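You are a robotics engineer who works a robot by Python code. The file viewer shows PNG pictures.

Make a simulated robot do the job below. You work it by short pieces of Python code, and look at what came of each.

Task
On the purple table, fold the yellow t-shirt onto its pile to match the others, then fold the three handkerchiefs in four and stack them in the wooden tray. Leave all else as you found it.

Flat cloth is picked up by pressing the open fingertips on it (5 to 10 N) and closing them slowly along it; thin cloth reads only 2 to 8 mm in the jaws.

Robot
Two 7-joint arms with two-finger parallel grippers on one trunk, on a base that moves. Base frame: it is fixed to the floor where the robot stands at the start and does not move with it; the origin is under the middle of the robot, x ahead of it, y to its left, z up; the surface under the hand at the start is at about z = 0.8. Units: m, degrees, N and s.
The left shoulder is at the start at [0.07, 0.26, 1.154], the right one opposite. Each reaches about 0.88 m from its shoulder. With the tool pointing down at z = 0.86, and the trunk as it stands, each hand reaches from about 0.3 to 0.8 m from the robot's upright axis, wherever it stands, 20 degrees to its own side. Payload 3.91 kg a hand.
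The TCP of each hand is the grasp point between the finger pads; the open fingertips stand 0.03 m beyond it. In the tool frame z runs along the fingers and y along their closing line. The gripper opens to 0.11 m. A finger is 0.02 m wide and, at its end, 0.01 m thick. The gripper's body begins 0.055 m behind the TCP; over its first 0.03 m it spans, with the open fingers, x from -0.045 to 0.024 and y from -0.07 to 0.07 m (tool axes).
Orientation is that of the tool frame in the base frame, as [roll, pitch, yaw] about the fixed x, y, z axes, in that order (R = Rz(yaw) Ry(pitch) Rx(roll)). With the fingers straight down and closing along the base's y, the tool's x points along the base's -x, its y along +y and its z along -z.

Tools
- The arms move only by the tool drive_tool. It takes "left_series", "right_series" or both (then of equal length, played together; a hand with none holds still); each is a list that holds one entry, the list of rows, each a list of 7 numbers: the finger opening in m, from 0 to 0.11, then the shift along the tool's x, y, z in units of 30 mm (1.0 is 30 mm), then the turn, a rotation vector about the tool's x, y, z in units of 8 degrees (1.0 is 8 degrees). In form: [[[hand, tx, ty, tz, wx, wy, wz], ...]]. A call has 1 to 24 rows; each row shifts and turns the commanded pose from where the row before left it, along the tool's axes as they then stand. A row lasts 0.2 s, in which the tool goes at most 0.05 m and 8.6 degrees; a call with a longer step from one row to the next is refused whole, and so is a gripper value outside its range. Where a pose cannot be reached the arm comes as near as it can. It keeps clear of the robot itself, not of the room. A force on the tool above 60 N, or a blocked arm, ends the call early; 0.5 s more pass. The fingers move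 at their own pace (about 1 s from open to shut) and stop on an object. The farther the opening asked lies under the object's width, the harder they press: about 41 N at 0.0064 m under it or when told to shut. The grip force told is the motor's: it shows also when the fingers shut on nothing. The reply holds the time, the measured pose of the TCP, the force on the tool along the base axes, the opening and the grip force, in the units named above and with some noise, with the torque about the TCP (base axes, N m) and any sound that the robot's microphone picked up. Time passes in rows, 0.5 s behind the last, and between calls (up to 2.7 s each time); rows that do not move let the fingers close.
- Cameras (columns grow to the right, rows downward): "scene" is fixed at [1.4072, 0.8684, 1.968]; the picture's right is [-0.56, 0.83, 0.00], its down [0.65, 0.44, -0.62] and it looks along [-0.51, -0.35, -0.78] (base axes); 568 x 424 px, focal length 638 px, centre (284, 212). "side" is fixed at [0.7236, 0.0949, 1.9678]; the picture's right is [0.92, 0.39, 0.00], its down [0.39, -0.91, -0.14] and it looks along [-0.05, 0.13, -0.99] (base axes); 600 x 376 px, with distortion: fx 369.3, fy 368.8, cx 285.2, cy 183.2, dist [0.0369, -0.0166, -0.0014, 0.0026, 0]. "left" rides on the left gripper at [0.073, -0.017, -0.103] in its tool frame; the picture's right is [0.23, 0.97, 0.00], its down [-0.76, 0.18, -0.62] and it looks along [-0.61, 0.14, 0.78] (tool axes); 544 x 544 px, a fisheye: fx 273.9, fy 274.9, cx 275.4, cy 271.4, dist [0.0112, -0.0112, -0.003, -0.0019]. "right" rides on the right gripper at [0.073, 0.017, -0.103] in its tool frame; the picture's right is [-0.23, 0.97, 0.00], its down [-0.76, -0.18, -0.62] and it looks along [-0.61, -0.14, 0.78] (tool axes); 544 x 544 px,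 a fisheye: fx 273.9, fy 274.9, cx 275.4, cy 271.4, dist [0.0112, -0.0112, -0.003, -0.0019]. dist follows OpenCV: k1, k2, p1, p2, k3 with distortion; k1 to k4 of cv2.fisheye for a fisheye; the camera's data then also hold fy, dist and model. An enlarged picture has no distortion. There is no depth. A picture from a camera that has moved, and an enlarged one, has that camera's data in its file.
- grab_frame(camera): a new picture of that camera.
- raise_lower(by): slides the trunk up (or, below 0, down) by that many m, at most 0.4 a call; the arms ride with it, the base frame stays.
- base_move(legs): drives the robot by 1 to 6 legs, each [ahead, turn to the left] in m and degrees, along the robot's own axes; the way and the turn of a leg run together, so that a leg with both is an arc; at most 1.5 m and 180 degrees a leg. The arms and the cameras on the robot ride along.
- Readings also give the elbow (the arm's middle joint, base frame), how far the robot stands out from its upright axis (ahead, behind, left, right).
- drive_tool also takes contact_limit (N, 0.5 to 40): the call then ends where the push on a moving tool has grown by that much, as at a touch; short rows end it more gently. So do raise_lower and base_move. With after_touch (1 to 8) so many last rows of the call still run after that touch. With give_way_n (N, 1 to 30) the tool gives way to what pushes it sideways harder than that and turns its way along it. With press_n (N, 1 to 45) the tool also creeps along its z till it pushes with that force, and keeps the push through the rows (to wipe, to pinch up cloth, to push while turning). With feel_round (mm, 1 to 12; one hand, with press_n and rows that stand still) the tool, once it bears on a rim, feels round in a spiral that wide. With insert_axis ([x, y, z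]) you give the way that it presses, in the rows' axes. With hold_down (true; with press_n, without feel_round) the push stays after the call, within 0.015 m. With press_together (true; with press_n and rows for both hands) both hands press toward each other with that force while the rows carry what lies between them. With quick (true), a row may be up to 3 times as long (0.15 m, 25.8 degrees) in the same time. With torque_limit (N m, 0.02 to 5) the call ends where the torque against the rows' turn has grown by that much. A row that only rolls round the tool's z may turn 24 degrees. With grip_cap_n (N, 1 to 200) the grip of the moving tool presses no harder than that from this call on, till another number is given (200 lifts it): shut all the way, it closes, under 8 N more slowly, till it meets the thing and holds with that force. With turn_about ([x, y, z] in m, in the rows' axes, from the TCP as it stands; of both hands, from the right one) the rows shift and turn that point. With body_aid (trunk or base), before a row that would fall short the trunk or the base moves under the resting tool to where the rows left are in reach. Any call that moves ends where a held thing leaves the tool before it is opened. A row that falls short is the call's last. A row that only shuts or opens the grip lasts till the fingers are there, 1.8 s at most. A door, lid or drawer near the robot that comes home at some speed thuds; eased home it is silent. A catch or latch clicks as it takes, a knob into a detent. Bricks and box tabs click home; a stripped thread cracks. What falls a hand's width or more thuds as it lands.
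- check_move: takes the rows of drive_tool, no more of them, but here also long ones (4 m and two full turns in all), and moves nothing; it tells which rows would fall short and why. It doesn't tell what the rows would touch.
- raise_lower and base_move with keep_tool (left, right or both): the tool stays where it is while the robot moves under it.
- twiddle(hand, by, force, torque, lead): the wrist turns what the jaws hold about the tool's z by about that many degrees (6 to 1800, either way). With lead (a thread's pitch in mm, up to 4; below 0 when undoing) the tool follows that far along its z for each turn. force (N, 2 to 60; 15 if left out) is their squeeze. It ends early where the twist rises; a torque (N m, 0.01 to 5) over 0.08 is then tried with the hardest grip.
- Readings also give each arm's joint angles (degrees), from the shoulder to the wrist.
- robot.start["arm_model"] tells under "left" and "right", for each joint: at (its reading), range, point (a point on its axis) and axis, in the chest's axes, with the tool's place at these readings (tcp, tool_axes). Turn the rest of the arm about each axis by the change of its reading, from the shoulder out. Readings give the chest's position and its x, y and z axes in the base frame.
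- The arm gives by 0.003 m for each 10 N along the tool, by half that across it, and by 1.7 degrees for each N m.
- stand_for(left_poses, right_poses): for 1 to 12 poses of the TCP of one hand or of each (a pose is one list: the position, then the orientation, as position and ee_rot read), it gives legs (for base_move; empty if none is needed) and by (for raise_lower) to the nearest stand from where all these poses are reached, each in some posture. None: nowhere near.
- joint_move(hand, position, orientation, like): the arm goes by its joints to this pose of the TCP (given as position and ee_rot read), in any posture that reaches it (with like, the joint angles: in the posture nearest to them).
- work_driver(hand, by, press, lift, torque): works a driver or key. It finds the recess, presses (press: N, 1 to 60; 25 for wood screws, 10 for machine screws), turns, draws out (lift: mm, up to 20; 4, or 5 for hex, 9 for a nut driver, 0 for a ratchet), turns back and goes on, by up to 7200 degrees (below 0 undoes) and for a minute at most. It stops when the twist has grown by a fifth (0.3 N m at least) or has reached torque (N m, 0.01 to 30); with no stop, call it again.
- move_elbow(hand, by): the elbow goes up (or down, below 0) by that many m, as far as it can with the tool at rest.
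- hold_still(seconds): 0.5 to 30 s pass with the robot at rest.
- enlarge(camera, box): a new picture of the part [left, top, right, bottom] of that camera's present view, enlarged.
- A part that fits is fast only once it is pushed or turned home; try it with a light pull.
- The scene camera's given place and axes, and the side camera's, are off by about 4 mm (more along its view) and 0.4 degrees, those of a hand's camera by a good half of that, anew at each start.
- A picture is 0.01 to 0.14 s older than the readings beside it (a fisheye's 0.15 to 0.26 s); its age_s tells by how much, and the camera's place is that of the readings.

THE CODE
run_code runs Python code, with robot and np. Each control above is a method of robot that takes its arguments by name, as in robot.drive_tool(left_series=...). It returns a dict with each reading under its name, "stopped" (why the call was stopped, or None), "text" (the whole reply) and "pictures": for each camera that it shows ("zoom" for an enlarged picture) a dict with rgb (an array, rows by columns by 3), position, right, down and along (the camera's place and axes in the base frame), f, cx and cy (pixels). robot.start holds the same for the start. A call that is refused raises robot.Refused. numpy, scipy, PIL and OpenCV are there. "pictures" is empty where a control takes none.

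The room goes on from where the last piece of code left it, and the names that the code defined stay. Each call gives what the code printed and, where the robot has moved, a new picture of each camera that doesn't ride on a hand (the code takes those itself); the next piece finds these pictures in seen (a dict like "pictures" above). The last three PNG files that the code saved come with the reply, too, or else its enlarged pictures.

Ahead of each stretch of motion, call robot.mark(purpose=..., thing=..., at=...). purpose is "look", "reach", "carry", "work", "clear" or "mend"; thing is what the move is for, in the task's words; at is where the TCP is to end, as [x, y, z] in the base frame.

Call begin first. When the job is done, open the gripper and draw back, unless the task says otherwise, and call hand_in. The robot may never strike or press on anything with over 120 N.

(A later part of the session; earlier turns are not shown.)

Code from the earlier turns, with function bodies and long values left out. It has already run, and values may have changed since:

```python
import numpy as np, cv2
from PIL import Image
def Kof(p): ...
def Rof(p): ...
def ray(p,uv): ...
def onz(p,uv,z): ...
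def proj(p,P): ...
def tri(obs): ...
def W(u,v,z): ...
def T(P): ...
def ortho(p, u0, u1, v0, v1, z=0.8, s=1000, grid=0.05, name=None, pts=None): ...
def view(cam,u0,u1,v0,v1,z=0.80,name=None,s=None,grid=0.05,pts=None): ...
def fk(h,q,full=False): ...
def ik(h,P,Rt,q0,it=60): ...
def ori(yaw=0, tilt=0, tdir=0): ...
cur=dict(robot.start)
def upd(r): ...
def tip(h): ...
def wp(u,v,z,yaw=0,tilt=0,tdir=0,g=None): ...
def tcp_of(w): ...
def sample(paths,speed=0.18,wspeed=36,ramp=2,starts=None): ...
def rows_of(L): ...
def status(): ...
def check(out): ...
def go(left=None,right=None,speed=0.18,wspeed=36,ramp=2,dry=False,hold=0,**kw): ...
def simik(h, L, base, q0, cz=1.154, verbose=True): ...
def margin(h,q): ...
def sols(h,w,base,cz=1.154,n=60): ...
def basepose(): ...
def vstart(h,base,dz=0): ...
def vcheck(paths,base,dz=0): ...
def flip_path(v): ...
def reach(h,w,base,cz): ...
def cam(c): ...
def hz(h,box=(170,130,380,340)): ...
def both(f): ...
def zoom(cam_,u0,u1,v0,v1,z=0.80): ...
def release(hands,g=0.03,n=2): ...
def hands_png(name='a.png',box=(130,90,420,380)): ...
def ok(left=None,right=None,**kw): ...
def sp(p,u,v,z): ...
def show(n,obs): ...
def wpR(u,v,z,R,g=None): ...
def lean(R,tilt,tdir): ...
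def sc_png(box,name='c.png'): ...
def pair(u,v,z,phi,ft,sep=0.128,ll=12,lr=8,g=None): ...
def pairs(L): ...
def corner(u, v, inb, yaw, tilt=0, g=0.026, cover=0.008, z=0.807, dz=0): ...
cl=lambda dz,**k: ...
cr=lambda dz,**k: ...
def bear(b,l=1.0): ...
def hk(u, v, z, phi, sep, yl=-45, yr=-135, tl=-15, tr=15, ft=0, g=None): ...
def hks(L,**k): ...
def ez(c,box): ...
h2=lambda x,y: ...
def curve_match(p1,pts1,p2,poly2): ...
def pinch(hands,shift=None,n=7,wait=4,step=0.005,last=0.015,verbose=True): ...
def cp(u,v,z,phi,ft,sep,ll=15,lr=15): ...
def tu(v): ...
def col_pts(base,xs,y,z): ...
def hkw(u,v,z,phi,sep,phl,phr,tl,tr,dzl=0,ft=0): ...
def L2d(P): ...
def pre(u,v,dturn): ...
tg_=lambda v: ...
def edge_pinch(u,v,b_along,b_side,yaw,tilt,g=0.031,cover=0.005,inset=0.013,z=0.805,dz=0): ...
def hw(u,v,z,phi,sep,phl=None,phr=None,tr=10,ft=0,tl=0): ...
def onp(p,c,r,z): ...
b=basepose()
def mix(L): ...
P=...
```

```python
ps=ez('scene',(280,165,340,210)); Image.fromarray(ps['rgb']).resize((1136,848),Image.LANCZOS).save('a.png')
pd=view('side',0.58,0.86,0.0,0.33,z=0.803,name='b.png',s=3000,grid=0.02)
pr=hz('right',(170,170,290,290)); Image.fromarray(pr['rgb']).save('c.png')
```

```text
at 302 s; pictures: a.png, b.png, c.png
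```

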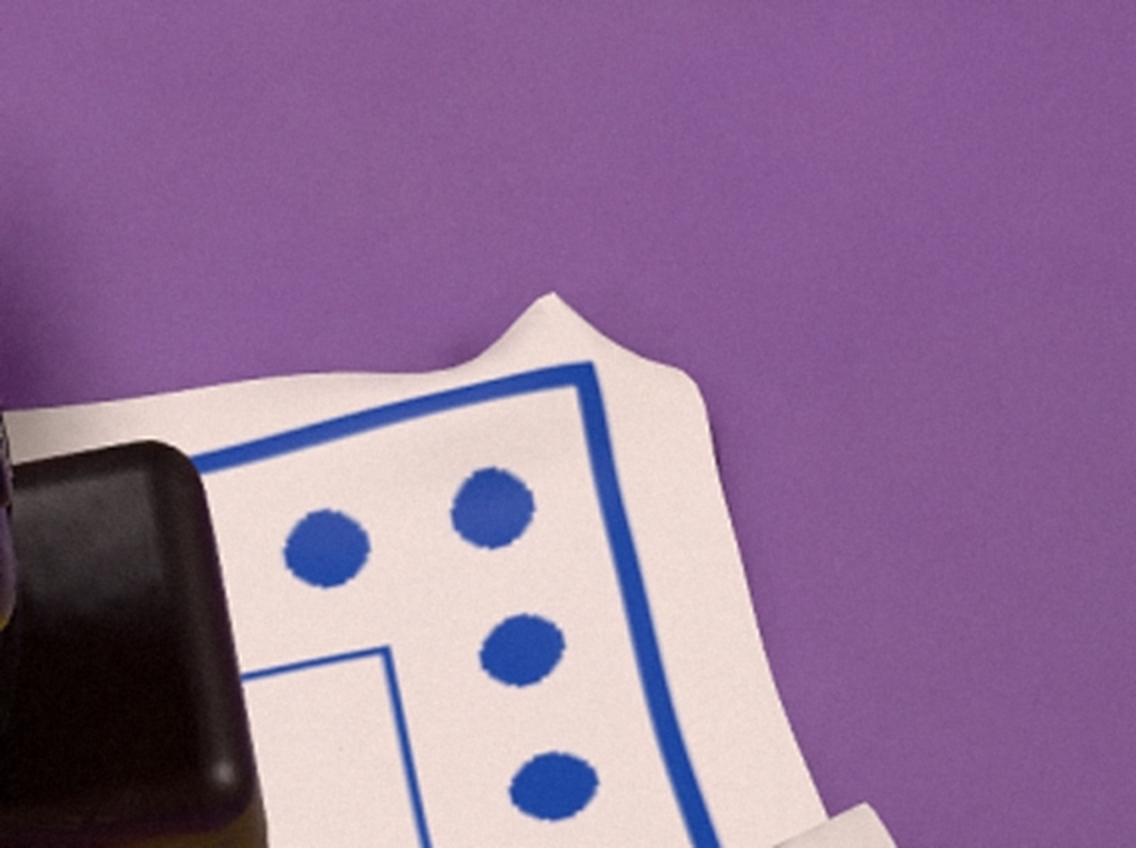

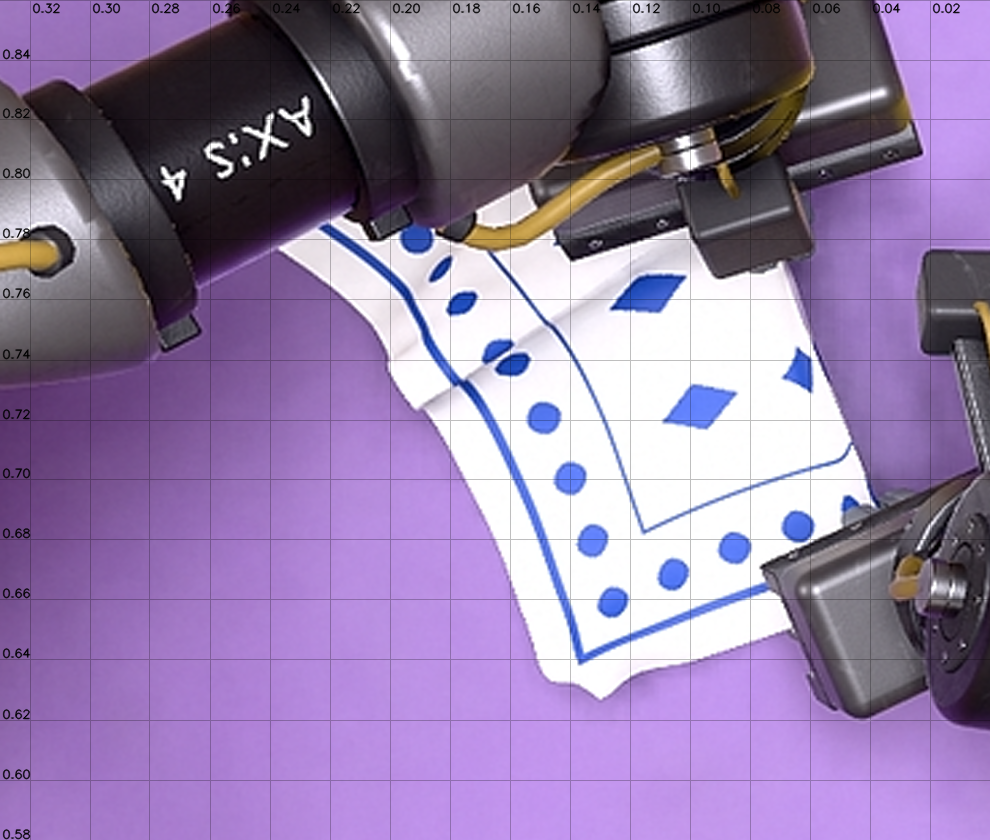

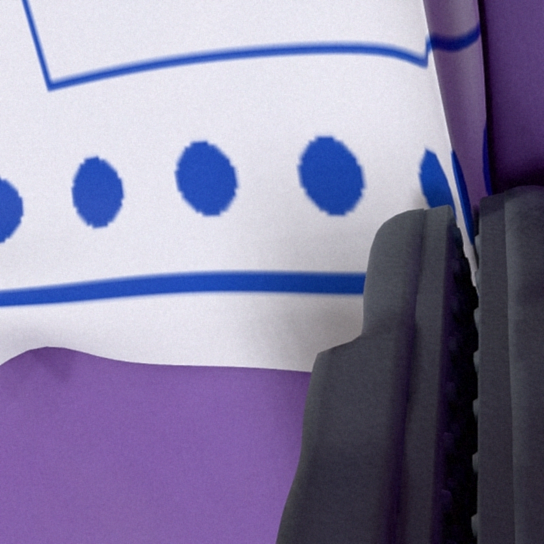

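```python
def sidepx(p,u,v,z=0.803): return proj(p,W(u,v,z))[0]
def o2(x,y,u1=0.86,v1=0.33,s=3000): return u1-y/s, v1-x/s
for n,a,bb in [('bump',(553,292),(601,698)),('corner',(692,380),(548,680)),('line corner',(590,365),(581,662)),('dot',(492,508),(613,602)),('dot2',(326,548),(673,574)),('dot3',(522,650),(593,541)),('dot4',(553,785),(570,478)),('inner',(387,650),(644,532))]:
    X,e=tri([(ps,(a[0]/2,a[1]/2)),(pd,sidepx(pd,*o2(*bb)))]); print(n,T(X).round(4),e)
pl=hz('left',(150,200,290,300)); Image.fromarray(pl['rgb']).save('a.png')
pr=hz('right',(130,150,250,270)); Image.fromarray(pr['rgb']).save('c.png')
Image.fromarray(np.clip((ez('side',(255,120,290,145))['rgb'].astype(float)-170)*3,0,255).astype(np.uint8)).save('b.png')
```

```text
bump [0.6271 0.1296 0.806 ] [0.0008, 0.0008]
corner [0.6328 0.1489 0.7996] [0.0007, 0.0007]
line corner [0.6391 0.1362 0.8066] [0.001, 0.001]
dot [0.6588 0.1273 0.7994] [0.0008, 0.0008]
dot2 [0.6682 0.1076 0.798 ] [0.0007, 0.0007]
dot3 [0.6792 0.1347 0.797 ] [0.0008, 0.0008]
dot4 [0.7003 0.1423 0.7974] [0.0008, 0.0008]
inner [0.6821 0.1178 0.7965] [0.0009, 0.0009]
at 302 s; pictures: a.png, c.png, b.png
```

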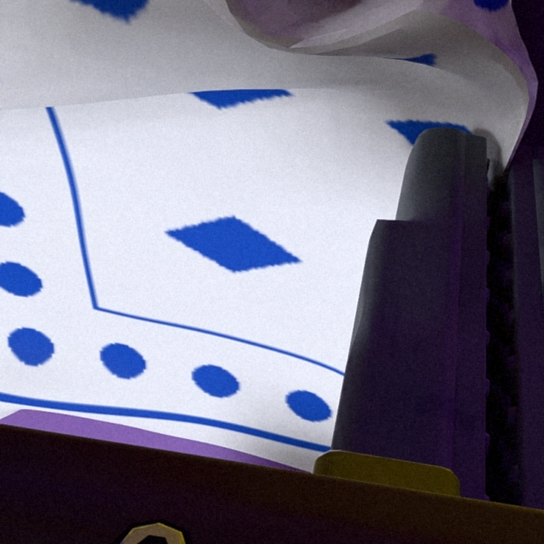

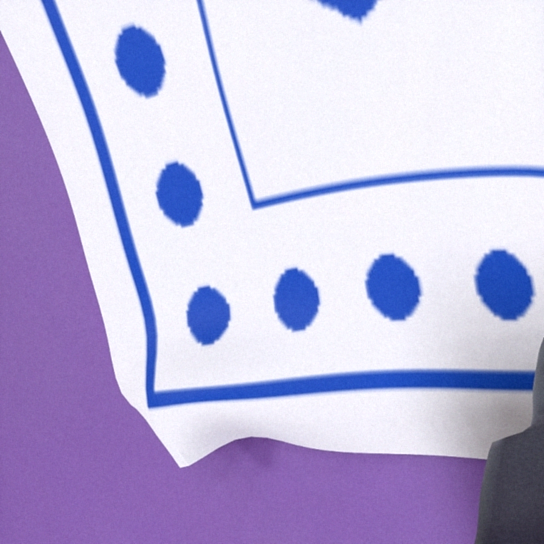

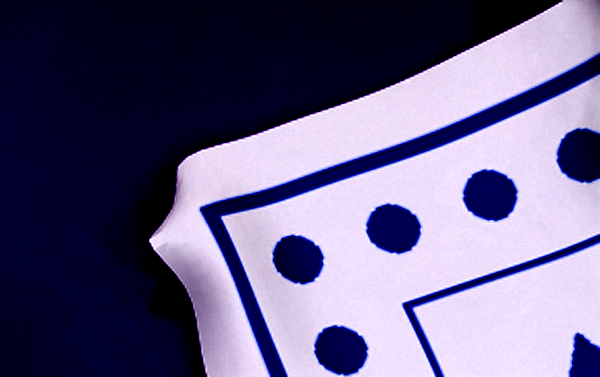

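```python
RC=ori(-70,6,-70)   # closing along the strip, fingers lean a little toward the right hand
print(RC.round(2))
p0,R0=tip('left')
L=[wpR(0.782,0.072,0.85,R0,0.03),wpR(0.75,0.125,0.885,lean(ori(-120),8,200),0.04),wpR(0.665,0.15,0.865,RC,0.045),wpR(0.657,0.138,0.84,RC,0.045)]
print(ok(left=L,speed=0.15))
```

```text
[[-0.34  0.94  0.04]
 [ 0.93  0.34 -0.1 ]
 [-0.1   0.   -0.99]]
17 rows; every row is in reach
True
at 302 s; pictures: scene, side
```

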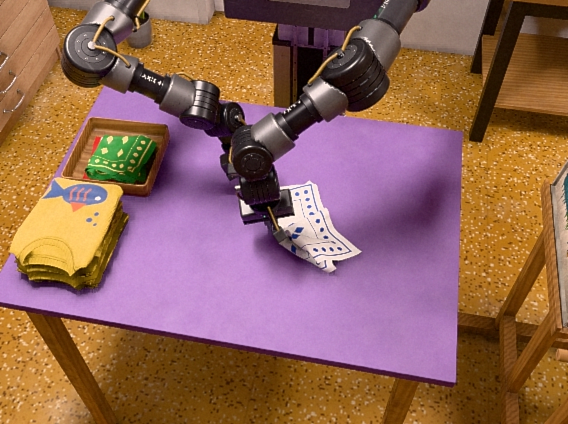

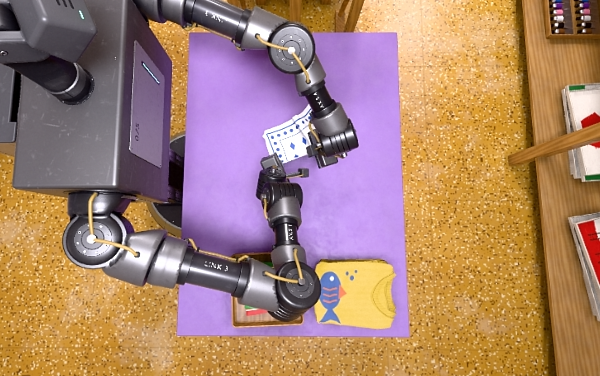

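```python
robot.mark(purpose='mend',thing='white handkerchief',at=[float(x) for x in W(0.657,0.135,0.835)])
release(['left'],0.022,1)
r=go(left=L,speed=0.15)
status()
pl=hz('left',(170,130,380,340)); Image.fromarray(pl['rgb']).resize((1088,1088),Image.LANCZOS).save('a.png')
sc_png((240,155,380,275))
```

```text
left tip [0.657  0.1376 0.8397] z [ 0.03 -0.1  -0.99] x [-0.34  0.93 -0.1 ] gap 0.0459 gf 0.0 F [0.2, 0.4, -0.1] q [81.2, 12.0, -112.1, 118.7, -67.5, -22.0, 123.3] elb [0.73 0.38 1.21]
right tip [0.6836 0.0325 0.8142] z [ 0.1   0.43 -0.9 ] x [0.91 0.33 0.26] gap 0.0022 gf 40.7 F [-0.1, 0.0, 0.5] q [77.5, 21.0, -119.6, 114.9, -33.8, -27.9, -34.7] elb [ 0.71 -0.31  1.18]
t 307.4 base uv [0.287  0.0635] hd 0.6000000000000014 chest z 1.2757 stopped None
at 307 s; pictures: scene, side, a.png, c.png
```

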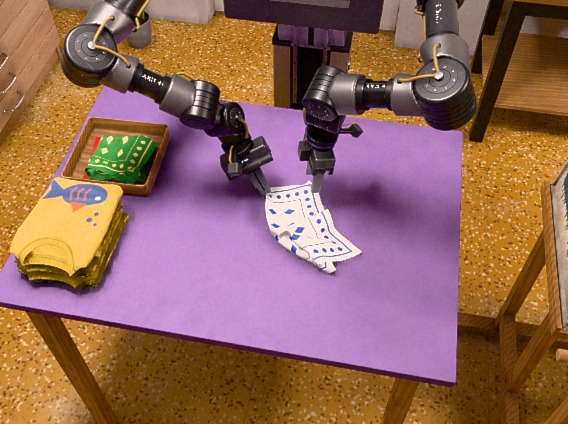

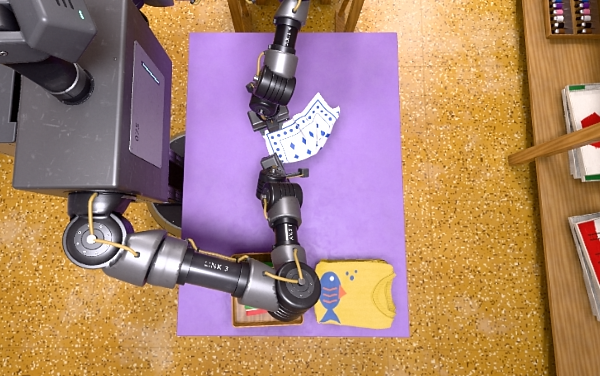

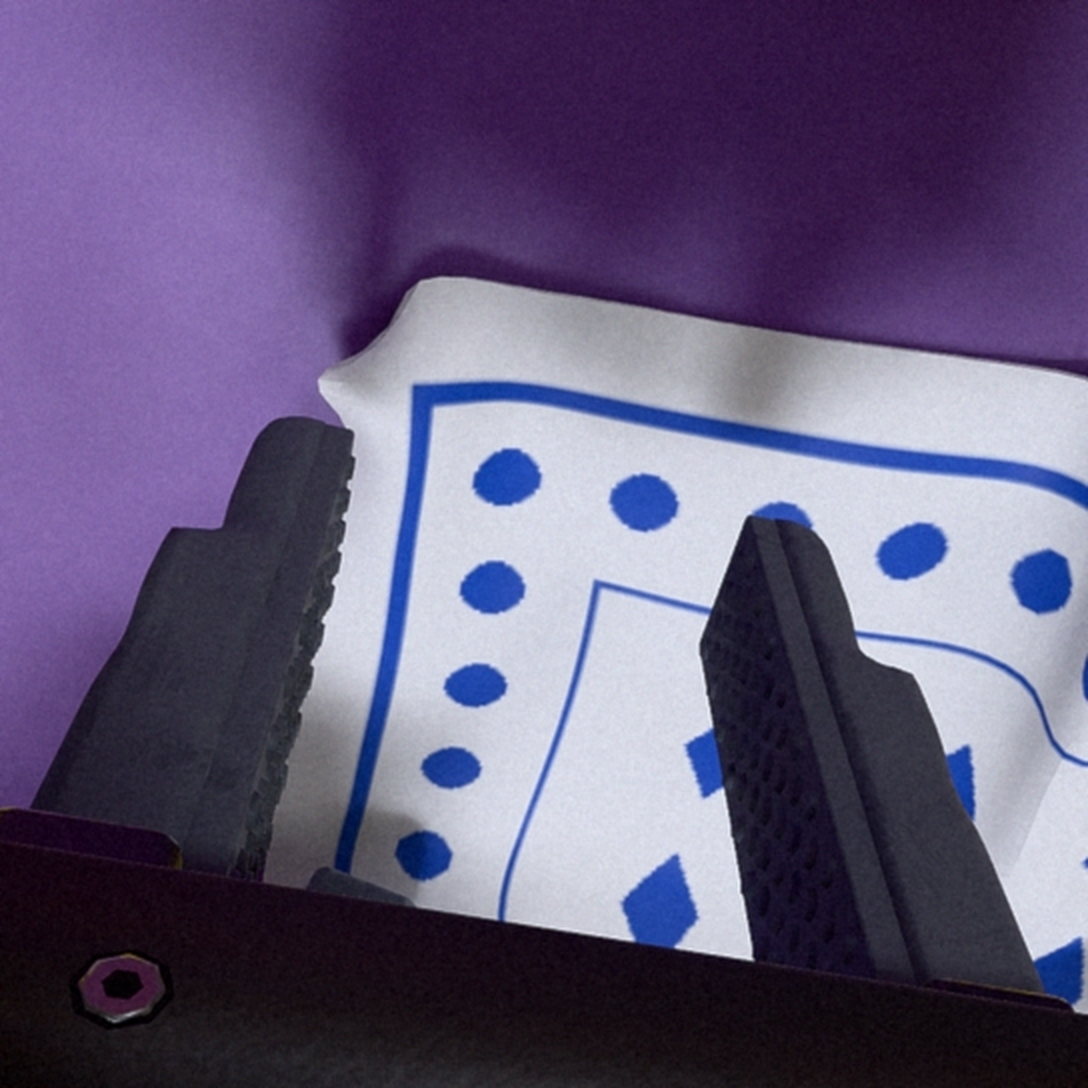

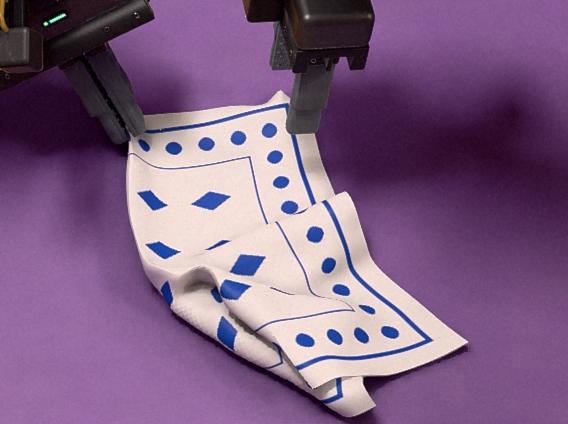

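```python
im=ortho(pl,0.60,0.74,0.06,0.20,0.803,7000,0.01,'a.png')
g=pl['rgb'].astype(float).mean(2); g=cv2.GaussianBlur(g,(0,0),2)
hp=g-cv2.GaussianBlur(g,(0,0),12)
Image.fromarray(np.clip(128+hp*18,0,255).astype(np.uint8)).resize((900,900)).save('b.png')
for n,q in dict(dot=(507,476),dot2=(492,587),dot3=(476,685),dotb=(644,502),inner=(597,582),edge1=(352,520),edge2=(300,720),side1=(600,297),side2=(900,352)).items():
    print(n,T(onz(pl,(q[0]/2,q[1]/2),0.803)[0]).round(4))
```

```text
dot [0.6569 0.125  0.803 ]
dot2 [0.6658 0.1059 0.803 ]
dot3 [0.6745 0.0861 0.803 ]
dotb [0.6768 0.1329 0.803 ]
inner [0.6794 0.1164 0.803 ]
edge1 [0.6409 0.1047 0.803 ]
edge2 [0.6525 0.0608 0.803 ]
side1 [0.6527 0.1557 0.803 ]
side2 [0.6918 0.1724 0.803 ]
at 307 s; pictures: a.png, b.png
```

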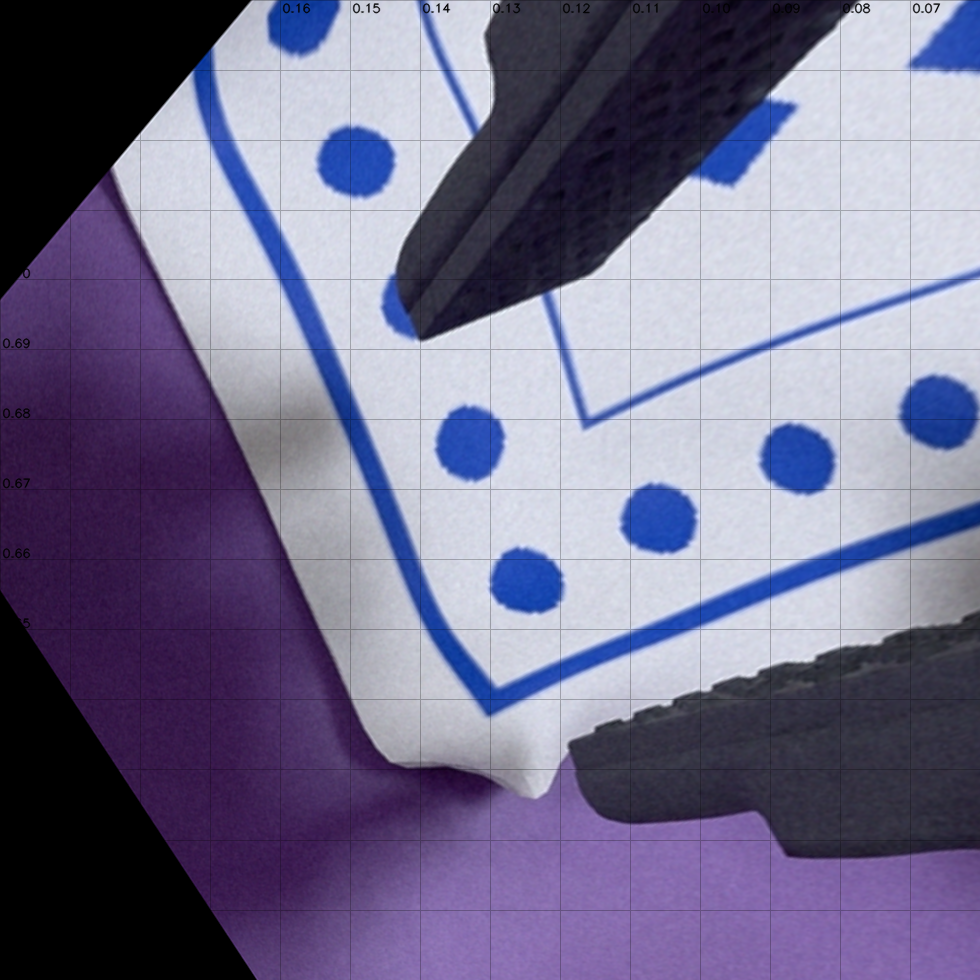

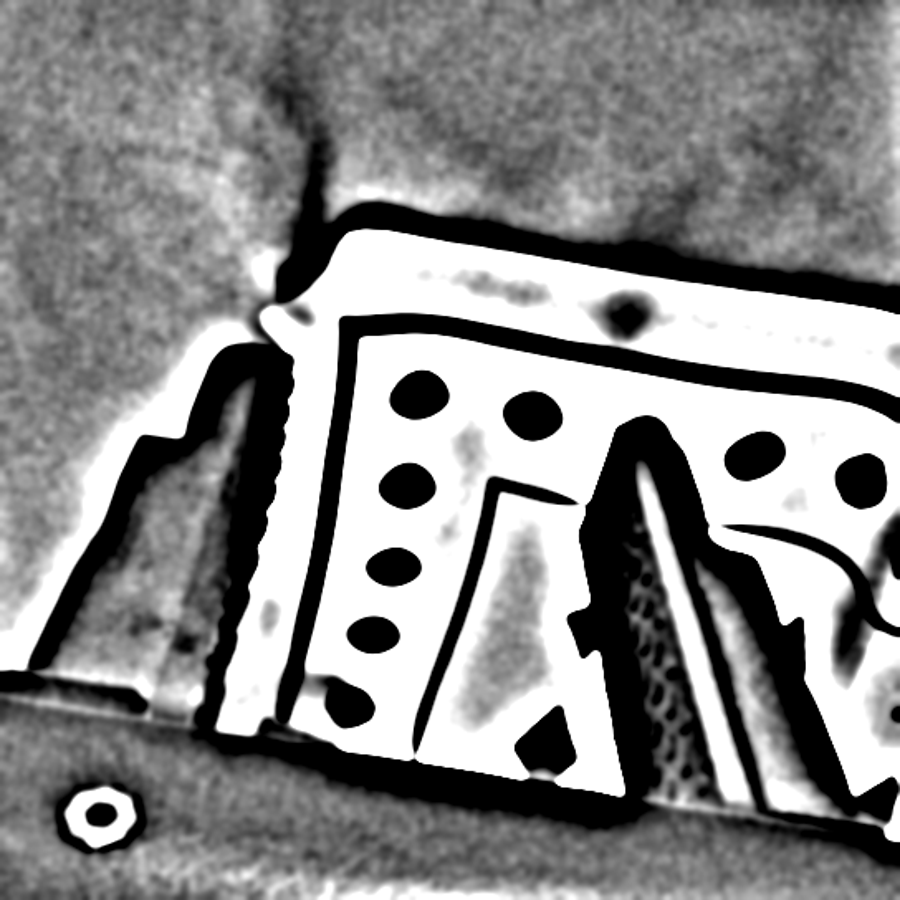

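```python
RC=ori(-68,4,-68)
robot.mark(purpose='mend',thing='white handkerchief',at=[float(x) for x in W(0.664,0.132,0.833)])
r=go(left=[wpR(0.653,0.129,0.822,RC,0.045),wpR(0.6523,0.1274,0.806,RC,0.045)],speed=0.06,ramp=1)
r=pinch(['left'],shift={'left':bear(22)*0.012},n=10,wait=4)
pl=hz('left',(190,170,350,330)); pr=hz('right',(130,150,290,310))
Image.fromarray(np.hstack([pl['rgb'],pr['rgb']])).save('a.png')
sc_png((255,160,345,230))
```

```text
left tip [0.6631 0.1307 0.8023] z [ 0.03 -0.07 -1.  ] x [-0.38  0.92 -0.07] gap 0.0101 gf 32.5 F [-0.1, -1.0, 7.4] q [76.8, 9.9, -113.4, 111.0, -66.4, -23.4, 120.4] elb [0.72 0.36 1.18]
right tip [0.6829 0.0324 0.8143] z [ 0.1   0.43 -0.9 ] x [0.91 0.33 0.26] gap 0.0022 gf 40.9 F [-0.2, 0.8, 0.1] q [77.4, 21.0, -119.6, 114.9, -33.7, -27.9, -34.8] elb [ 0.71 -0.31  1.18]
t 311.5 base uv [0.2869 0.0635] hd 0.6000000000000014 chest z 1.2757 stopped None
at 312 s; pictures: scene, side, a.png, c.png
```

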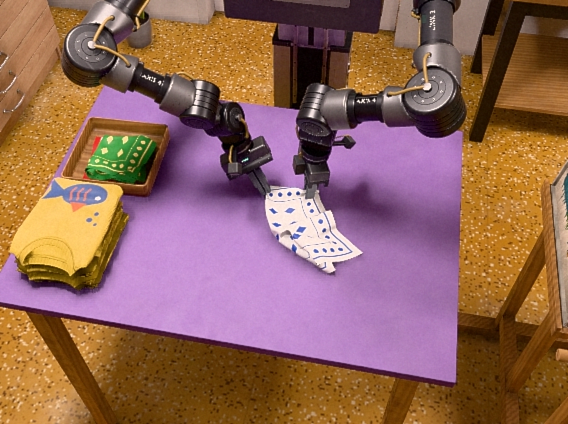

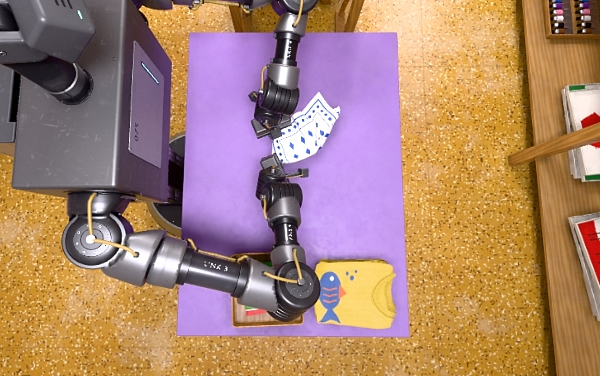

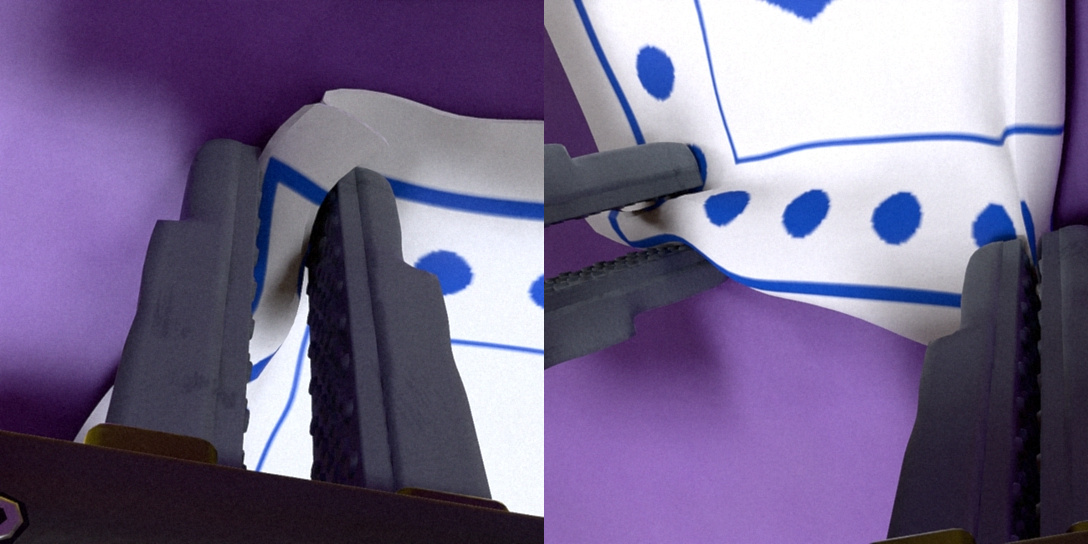

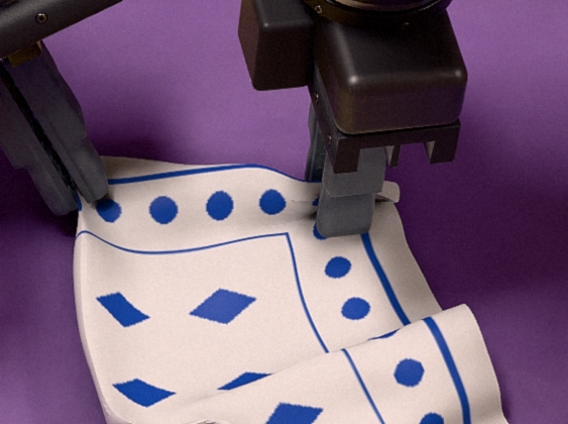

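```python
pl=hz('left',(220,190,320,290)); pr=hz('right',(130,170,220,260))
Image.fromarray(np.hstack([pl['rgb'],pr['rgb']])).save('a.png')
r=robot.grab_frame(camera='left'); print(r['text'][:600])
print(tip('left'),tip('right'))
```

```text
taken
(array([0.6631, 0.1307, 0.8023]), array([[-0.3752,  0.9265,  0.0292],
       [ 0.924 ,  0.3763, -0.0672],
       [-0.0732,  0.0017, -0.9973]])) (array([0.6829, 0.0324, 0.8143]), array([[ 0.9075,  0.4091,  0.0952],
       [ 0.3321, -0.8376,  0.4337],
       [ 0.2571, -0.362 , -0.896 ]]))
at 312 s; pictures: a.png
```

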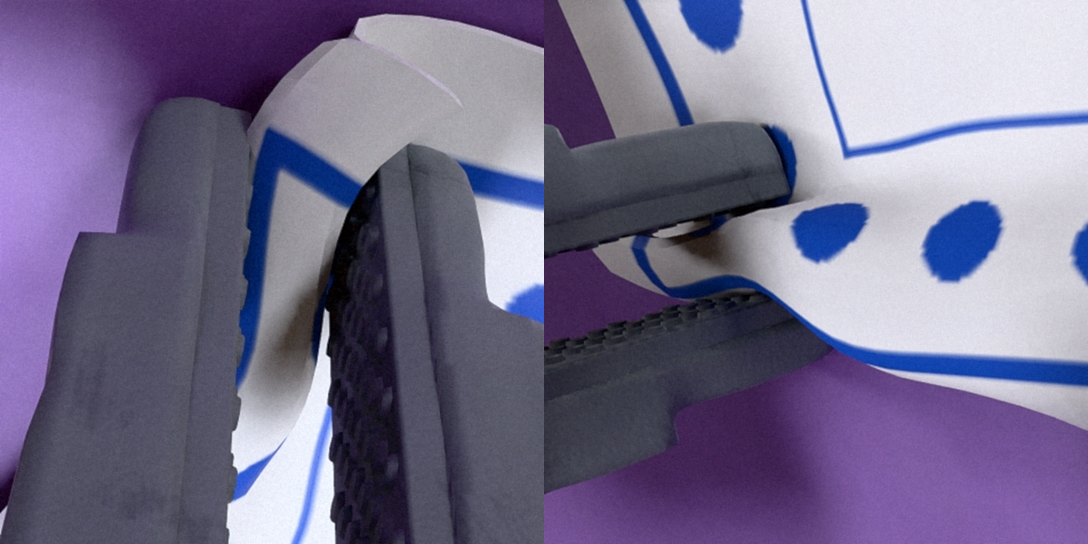

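```python
def st(u,v,z,phi,ft=0,sep=0.10,dl=(0.0,0.0),ll=6,lr=22,fr=15):
    # strip held by its end; phi = the way it trails, ft>0 fingers point that way; dl = left hand's offset (along phi, up)
    c=np.array([u,v,z]); e=bear(phi+90)
    RL=lean(ori(-88+phi,ll,phi-90),ft,phi)
    RR=lean(lean(ori(-180+phi),lr,phi+90),fr+ft*0.6,phi)
    return (c+e*sep/2+bear(phi)*dl[0]+np.array([0,0,dl[1]]),RL,None),(c-e*sep/2,RR,None)
def sts(L):
    P=[st(*x[:5],**(x[5] if len(x)>5 else {})) for x in L]; return dict(left=[p[0] for p in P],right=[p[1] for p in P])
P=sts([(0.669,0.081,0.835,20,0,dict(dl=(0.014,-0.008),ll=4)),(0.676,0.085,0.875,18,5,dict(dl=(0.01,-0.008)))])
print([np.round(x[0],3) for x in P['left']],[np.round(x[0],3) for x in P['right']])
robot.mark(purpose='carry',thing='white handkerchief',at=[float(x) for x in W(0.65,-0.28,1.13)])
r=go(**P,speed=0.06)
status()
hands_png('a.png',(100,60,450,410)); sc_png((240,130,400,280))
```

```text
[array([0.665, 0.133, 0.827]), array([0.67 , 0.136, 0.867])] [array([0.686, 0.034, 0.835]), array([0.691, 0.037, 0.875])]
left tip [0.6708 0.1364 0.8633] z [ 0.11 -0.07 -0.99] x [-0.33  0.94 -0.1 ] gap 0.0098 gf 31.0 F [0.3, 0.5, 0.0] q [87.0, 8.7, -114.7, 121.5, -68.0, -22.6, 129.5] elb [0.73 0.35 1.24]
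right tip [0.6927 0.0375 0.8747] z [ 0.15  0.44 -0.88] x [0.91 0.29 0.31] gap 0.0022 gf 40.5 F [-0.3, 0.3, -0.3] q [85.1, 20.6, -117.7, 122.6, -38.5, -30.4, -24.2] elb [ 0.72 -0.3   1.23]
t 313.7 base uv [0.287  0.0635] hd 0.6000000000000014 chest z 1.2747 stopped None
at 314 s; pictures: scene, side, a.png, c.png
```

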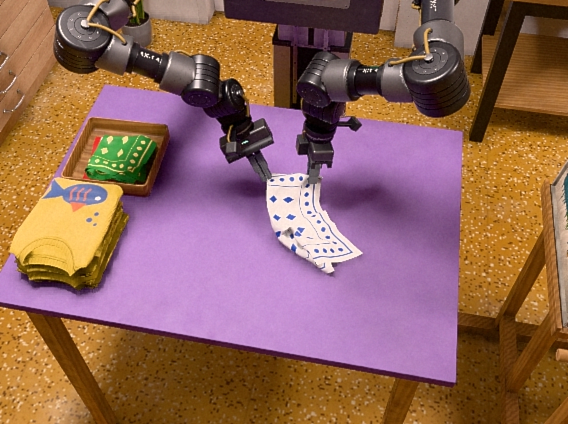

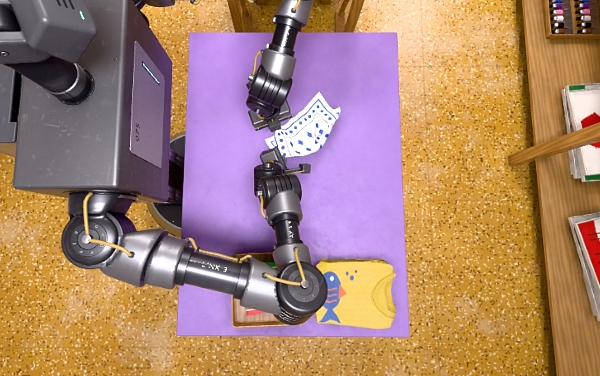

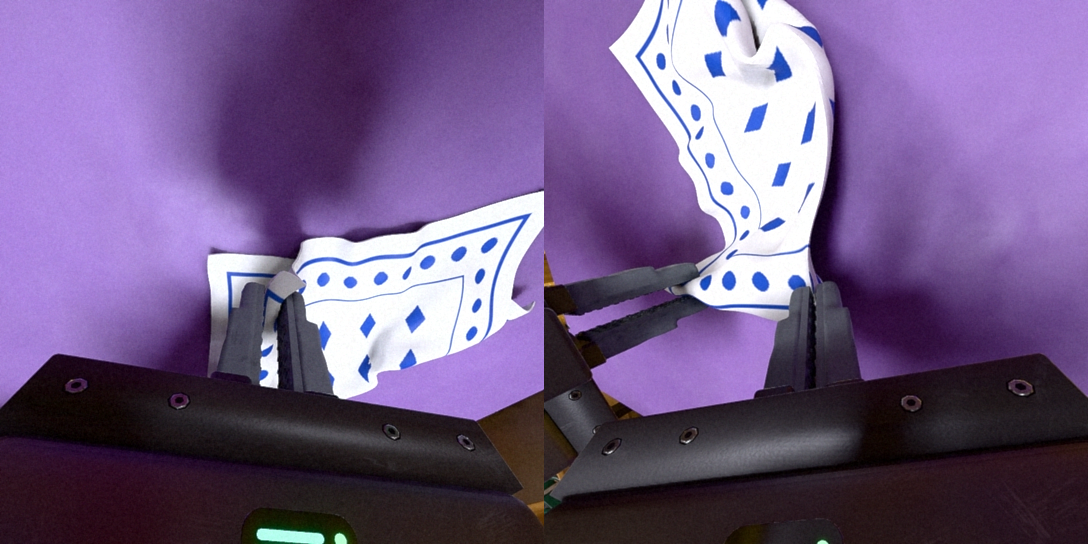

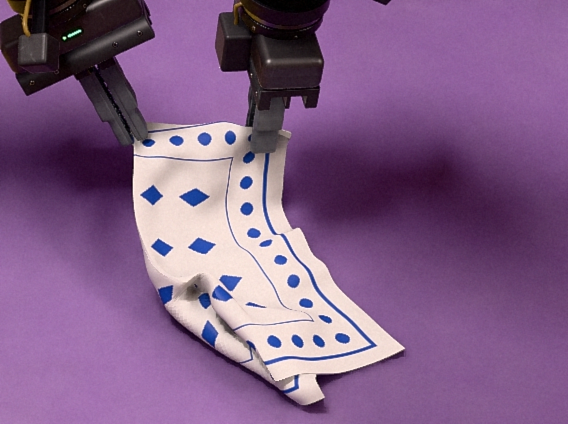

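```python
pl=hz('left',(200,170,370,340)); Image.fromarray(pl['rgb']).resize((1088,1088),Image.LANCZOS).save('a.png')
pd=view('side',0.58,0.90,0.0,0.33,z=0.803,name='b.png',s=3000,grid=0.02)
pl2=hz('left',(200,120,520,440)); ortho(pl2,0.58,0.90,0.0,0.33,0.802,3000,0.02,'c.png');
```

```text
at 314 s; pictures: a.png, b.png, c.png
```

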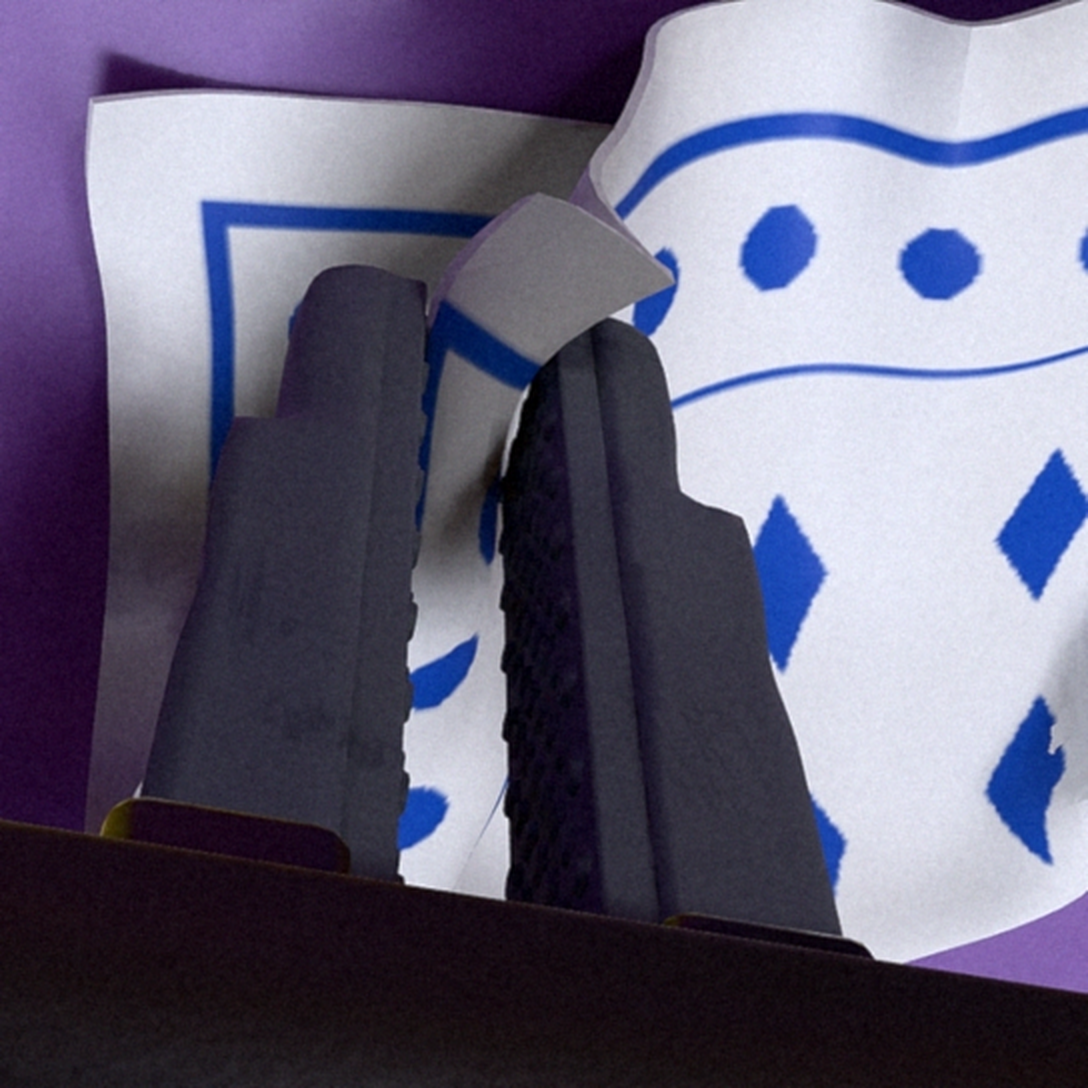

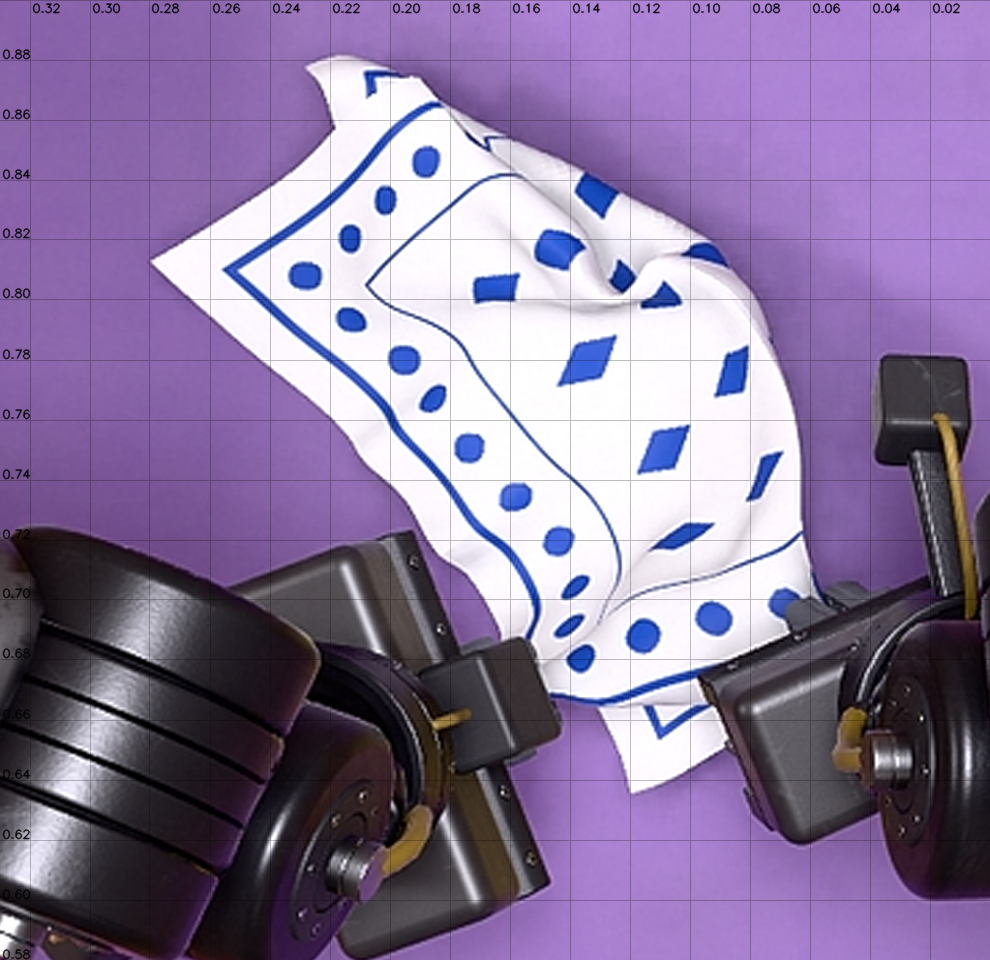

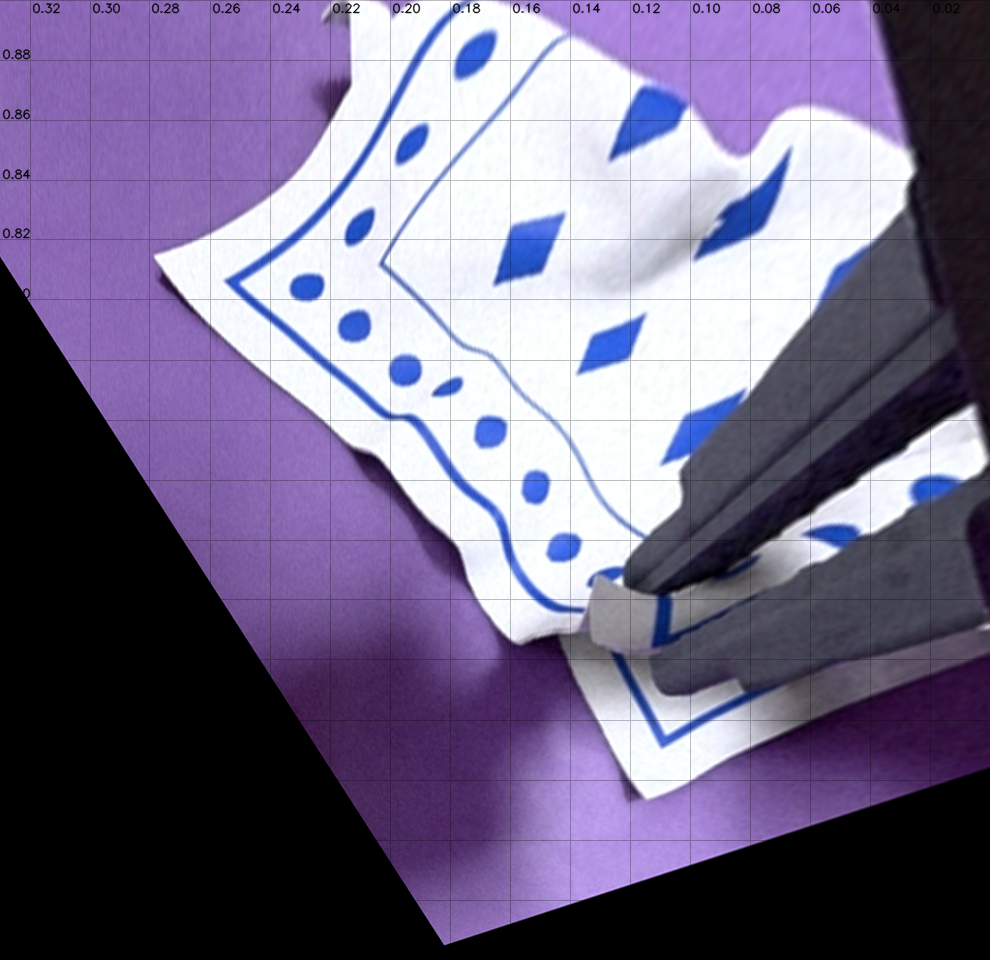

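```python
robot.mark(purpose='mend',thing='white handkerchief',at=[float(x) for x in W(0.70,0.124,0.865)])
RL=lean(ori(-63,5,-63),3,27); RR=st(0,0,0,25)[1][1]
P=dict(left=[wpR(0.700,0.123,0.835,RL)],right=[wpR(0.708,0.021,0.818,RR)])
assert ok(**P,speed=0.07)
r=go(**P,speed=0.07)
r=go(left=[wpR(0.695,0.121,0.838,RL,0.035),wpR(0.675,0.115,0.85,RL,0.045)],speed=0.05,ramp=1)
status()
pl=hz('left',(170,150,380,360)); Image.fromarray(pl['rgb']).resize((1088,1088),Image.LANCZOS).save('a.png')
sc_png((250,160,370,250))
```

```text
7 rows; every row is in reach
left tip [0.6751 0.1171 0.8506] z [ 0.09 -0.05 -0.99] x [-0.45  0.89 -0.09] gap 0.0456 gf 0.1 F [0.4, 0.8, 0.1] q [84.7, 5.9, -113.3, 115.9, -69.1, -20.8, 134.8] elb [0.73 0.33 1.23]
right tip [0.7073 0.0211 0.8176] z [ 0.07  0.44 -0.89] x [0.88 0.4  0.27] gap 0.0022 gf 40.8 F [-0.2, 0.1, 0.0] q [79.1, 23.1, -119.3, 111.5, -33.1, -20.9, -42.3] elb [ 0.71 -0.32  1.19]
t 317.4 base uv [0.287  0.0635] hd 0.6000000000000014 chest z 1.2747 stopped None
at 318 s; pictures: scene, side, a.png, c.png
```

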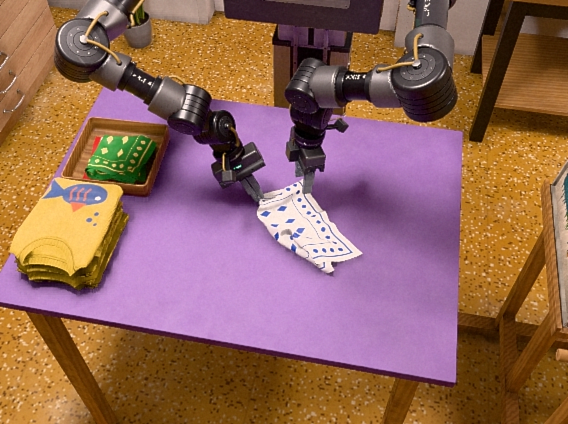

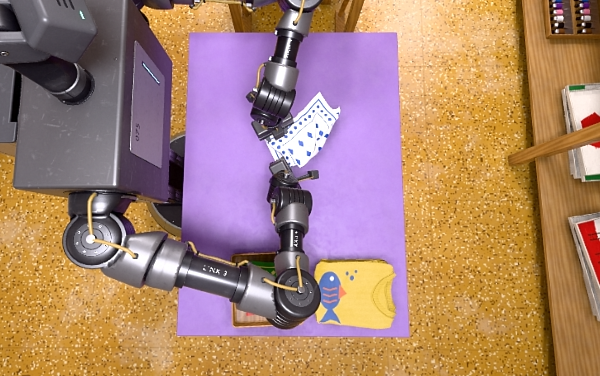

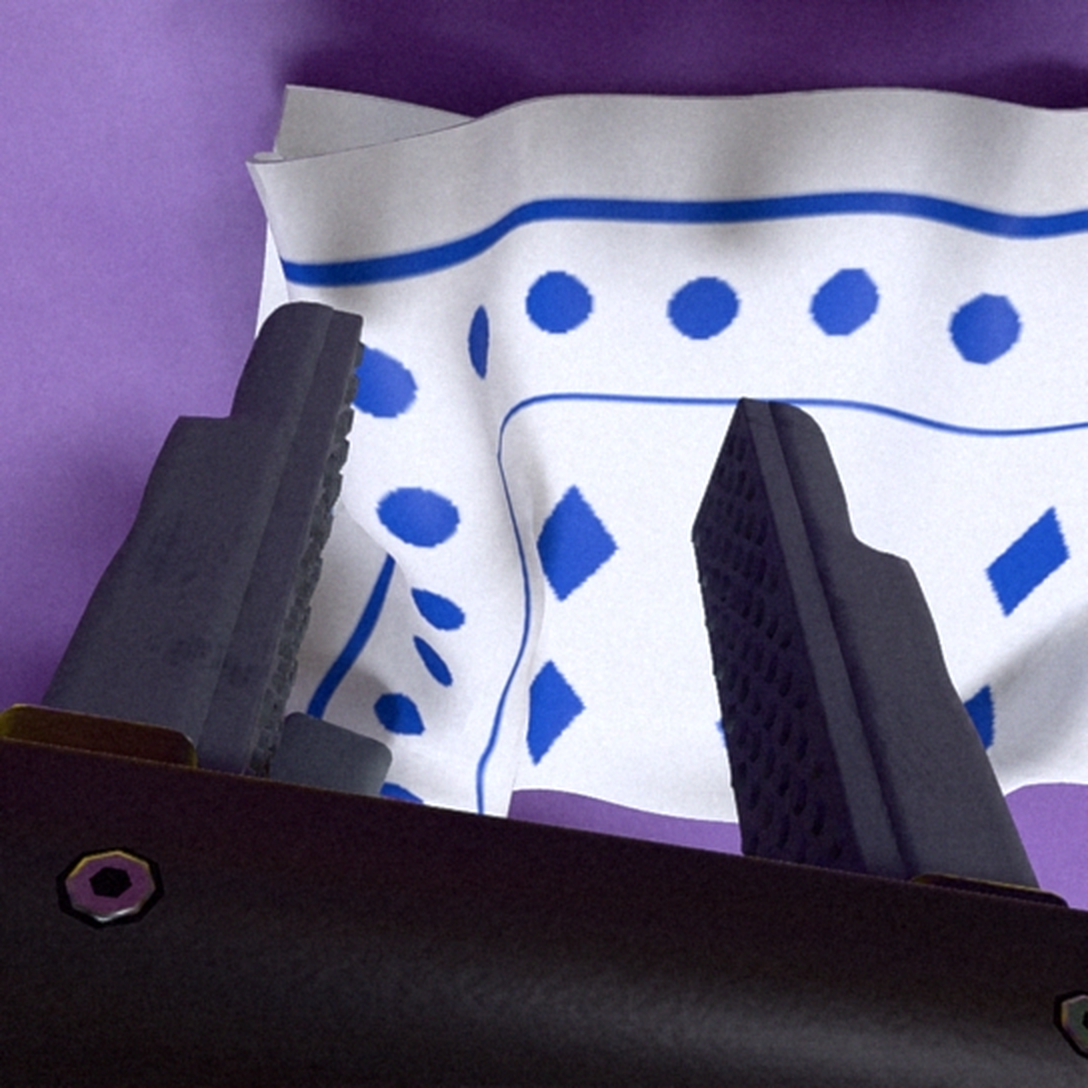

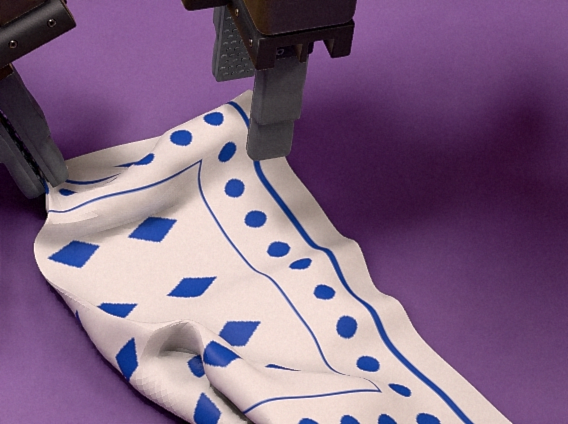

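```python
pr=hz('right',(120,150,300,330)); Image.fromarray(pr['rgb']).resize((1088,1088),Image.LANCZOS).save('a.png')
pl3=hz('left',(195,150,295,250)); Image.fromarray(pl3['rgb']).save('b.png')
pd=view('side',0.60,0.80,0.0,0.20,z=0.803,name='c.png',s=4500,grid=0.02)
```

```text
at 318 s; pictures: a.png, b.png, c.png
```

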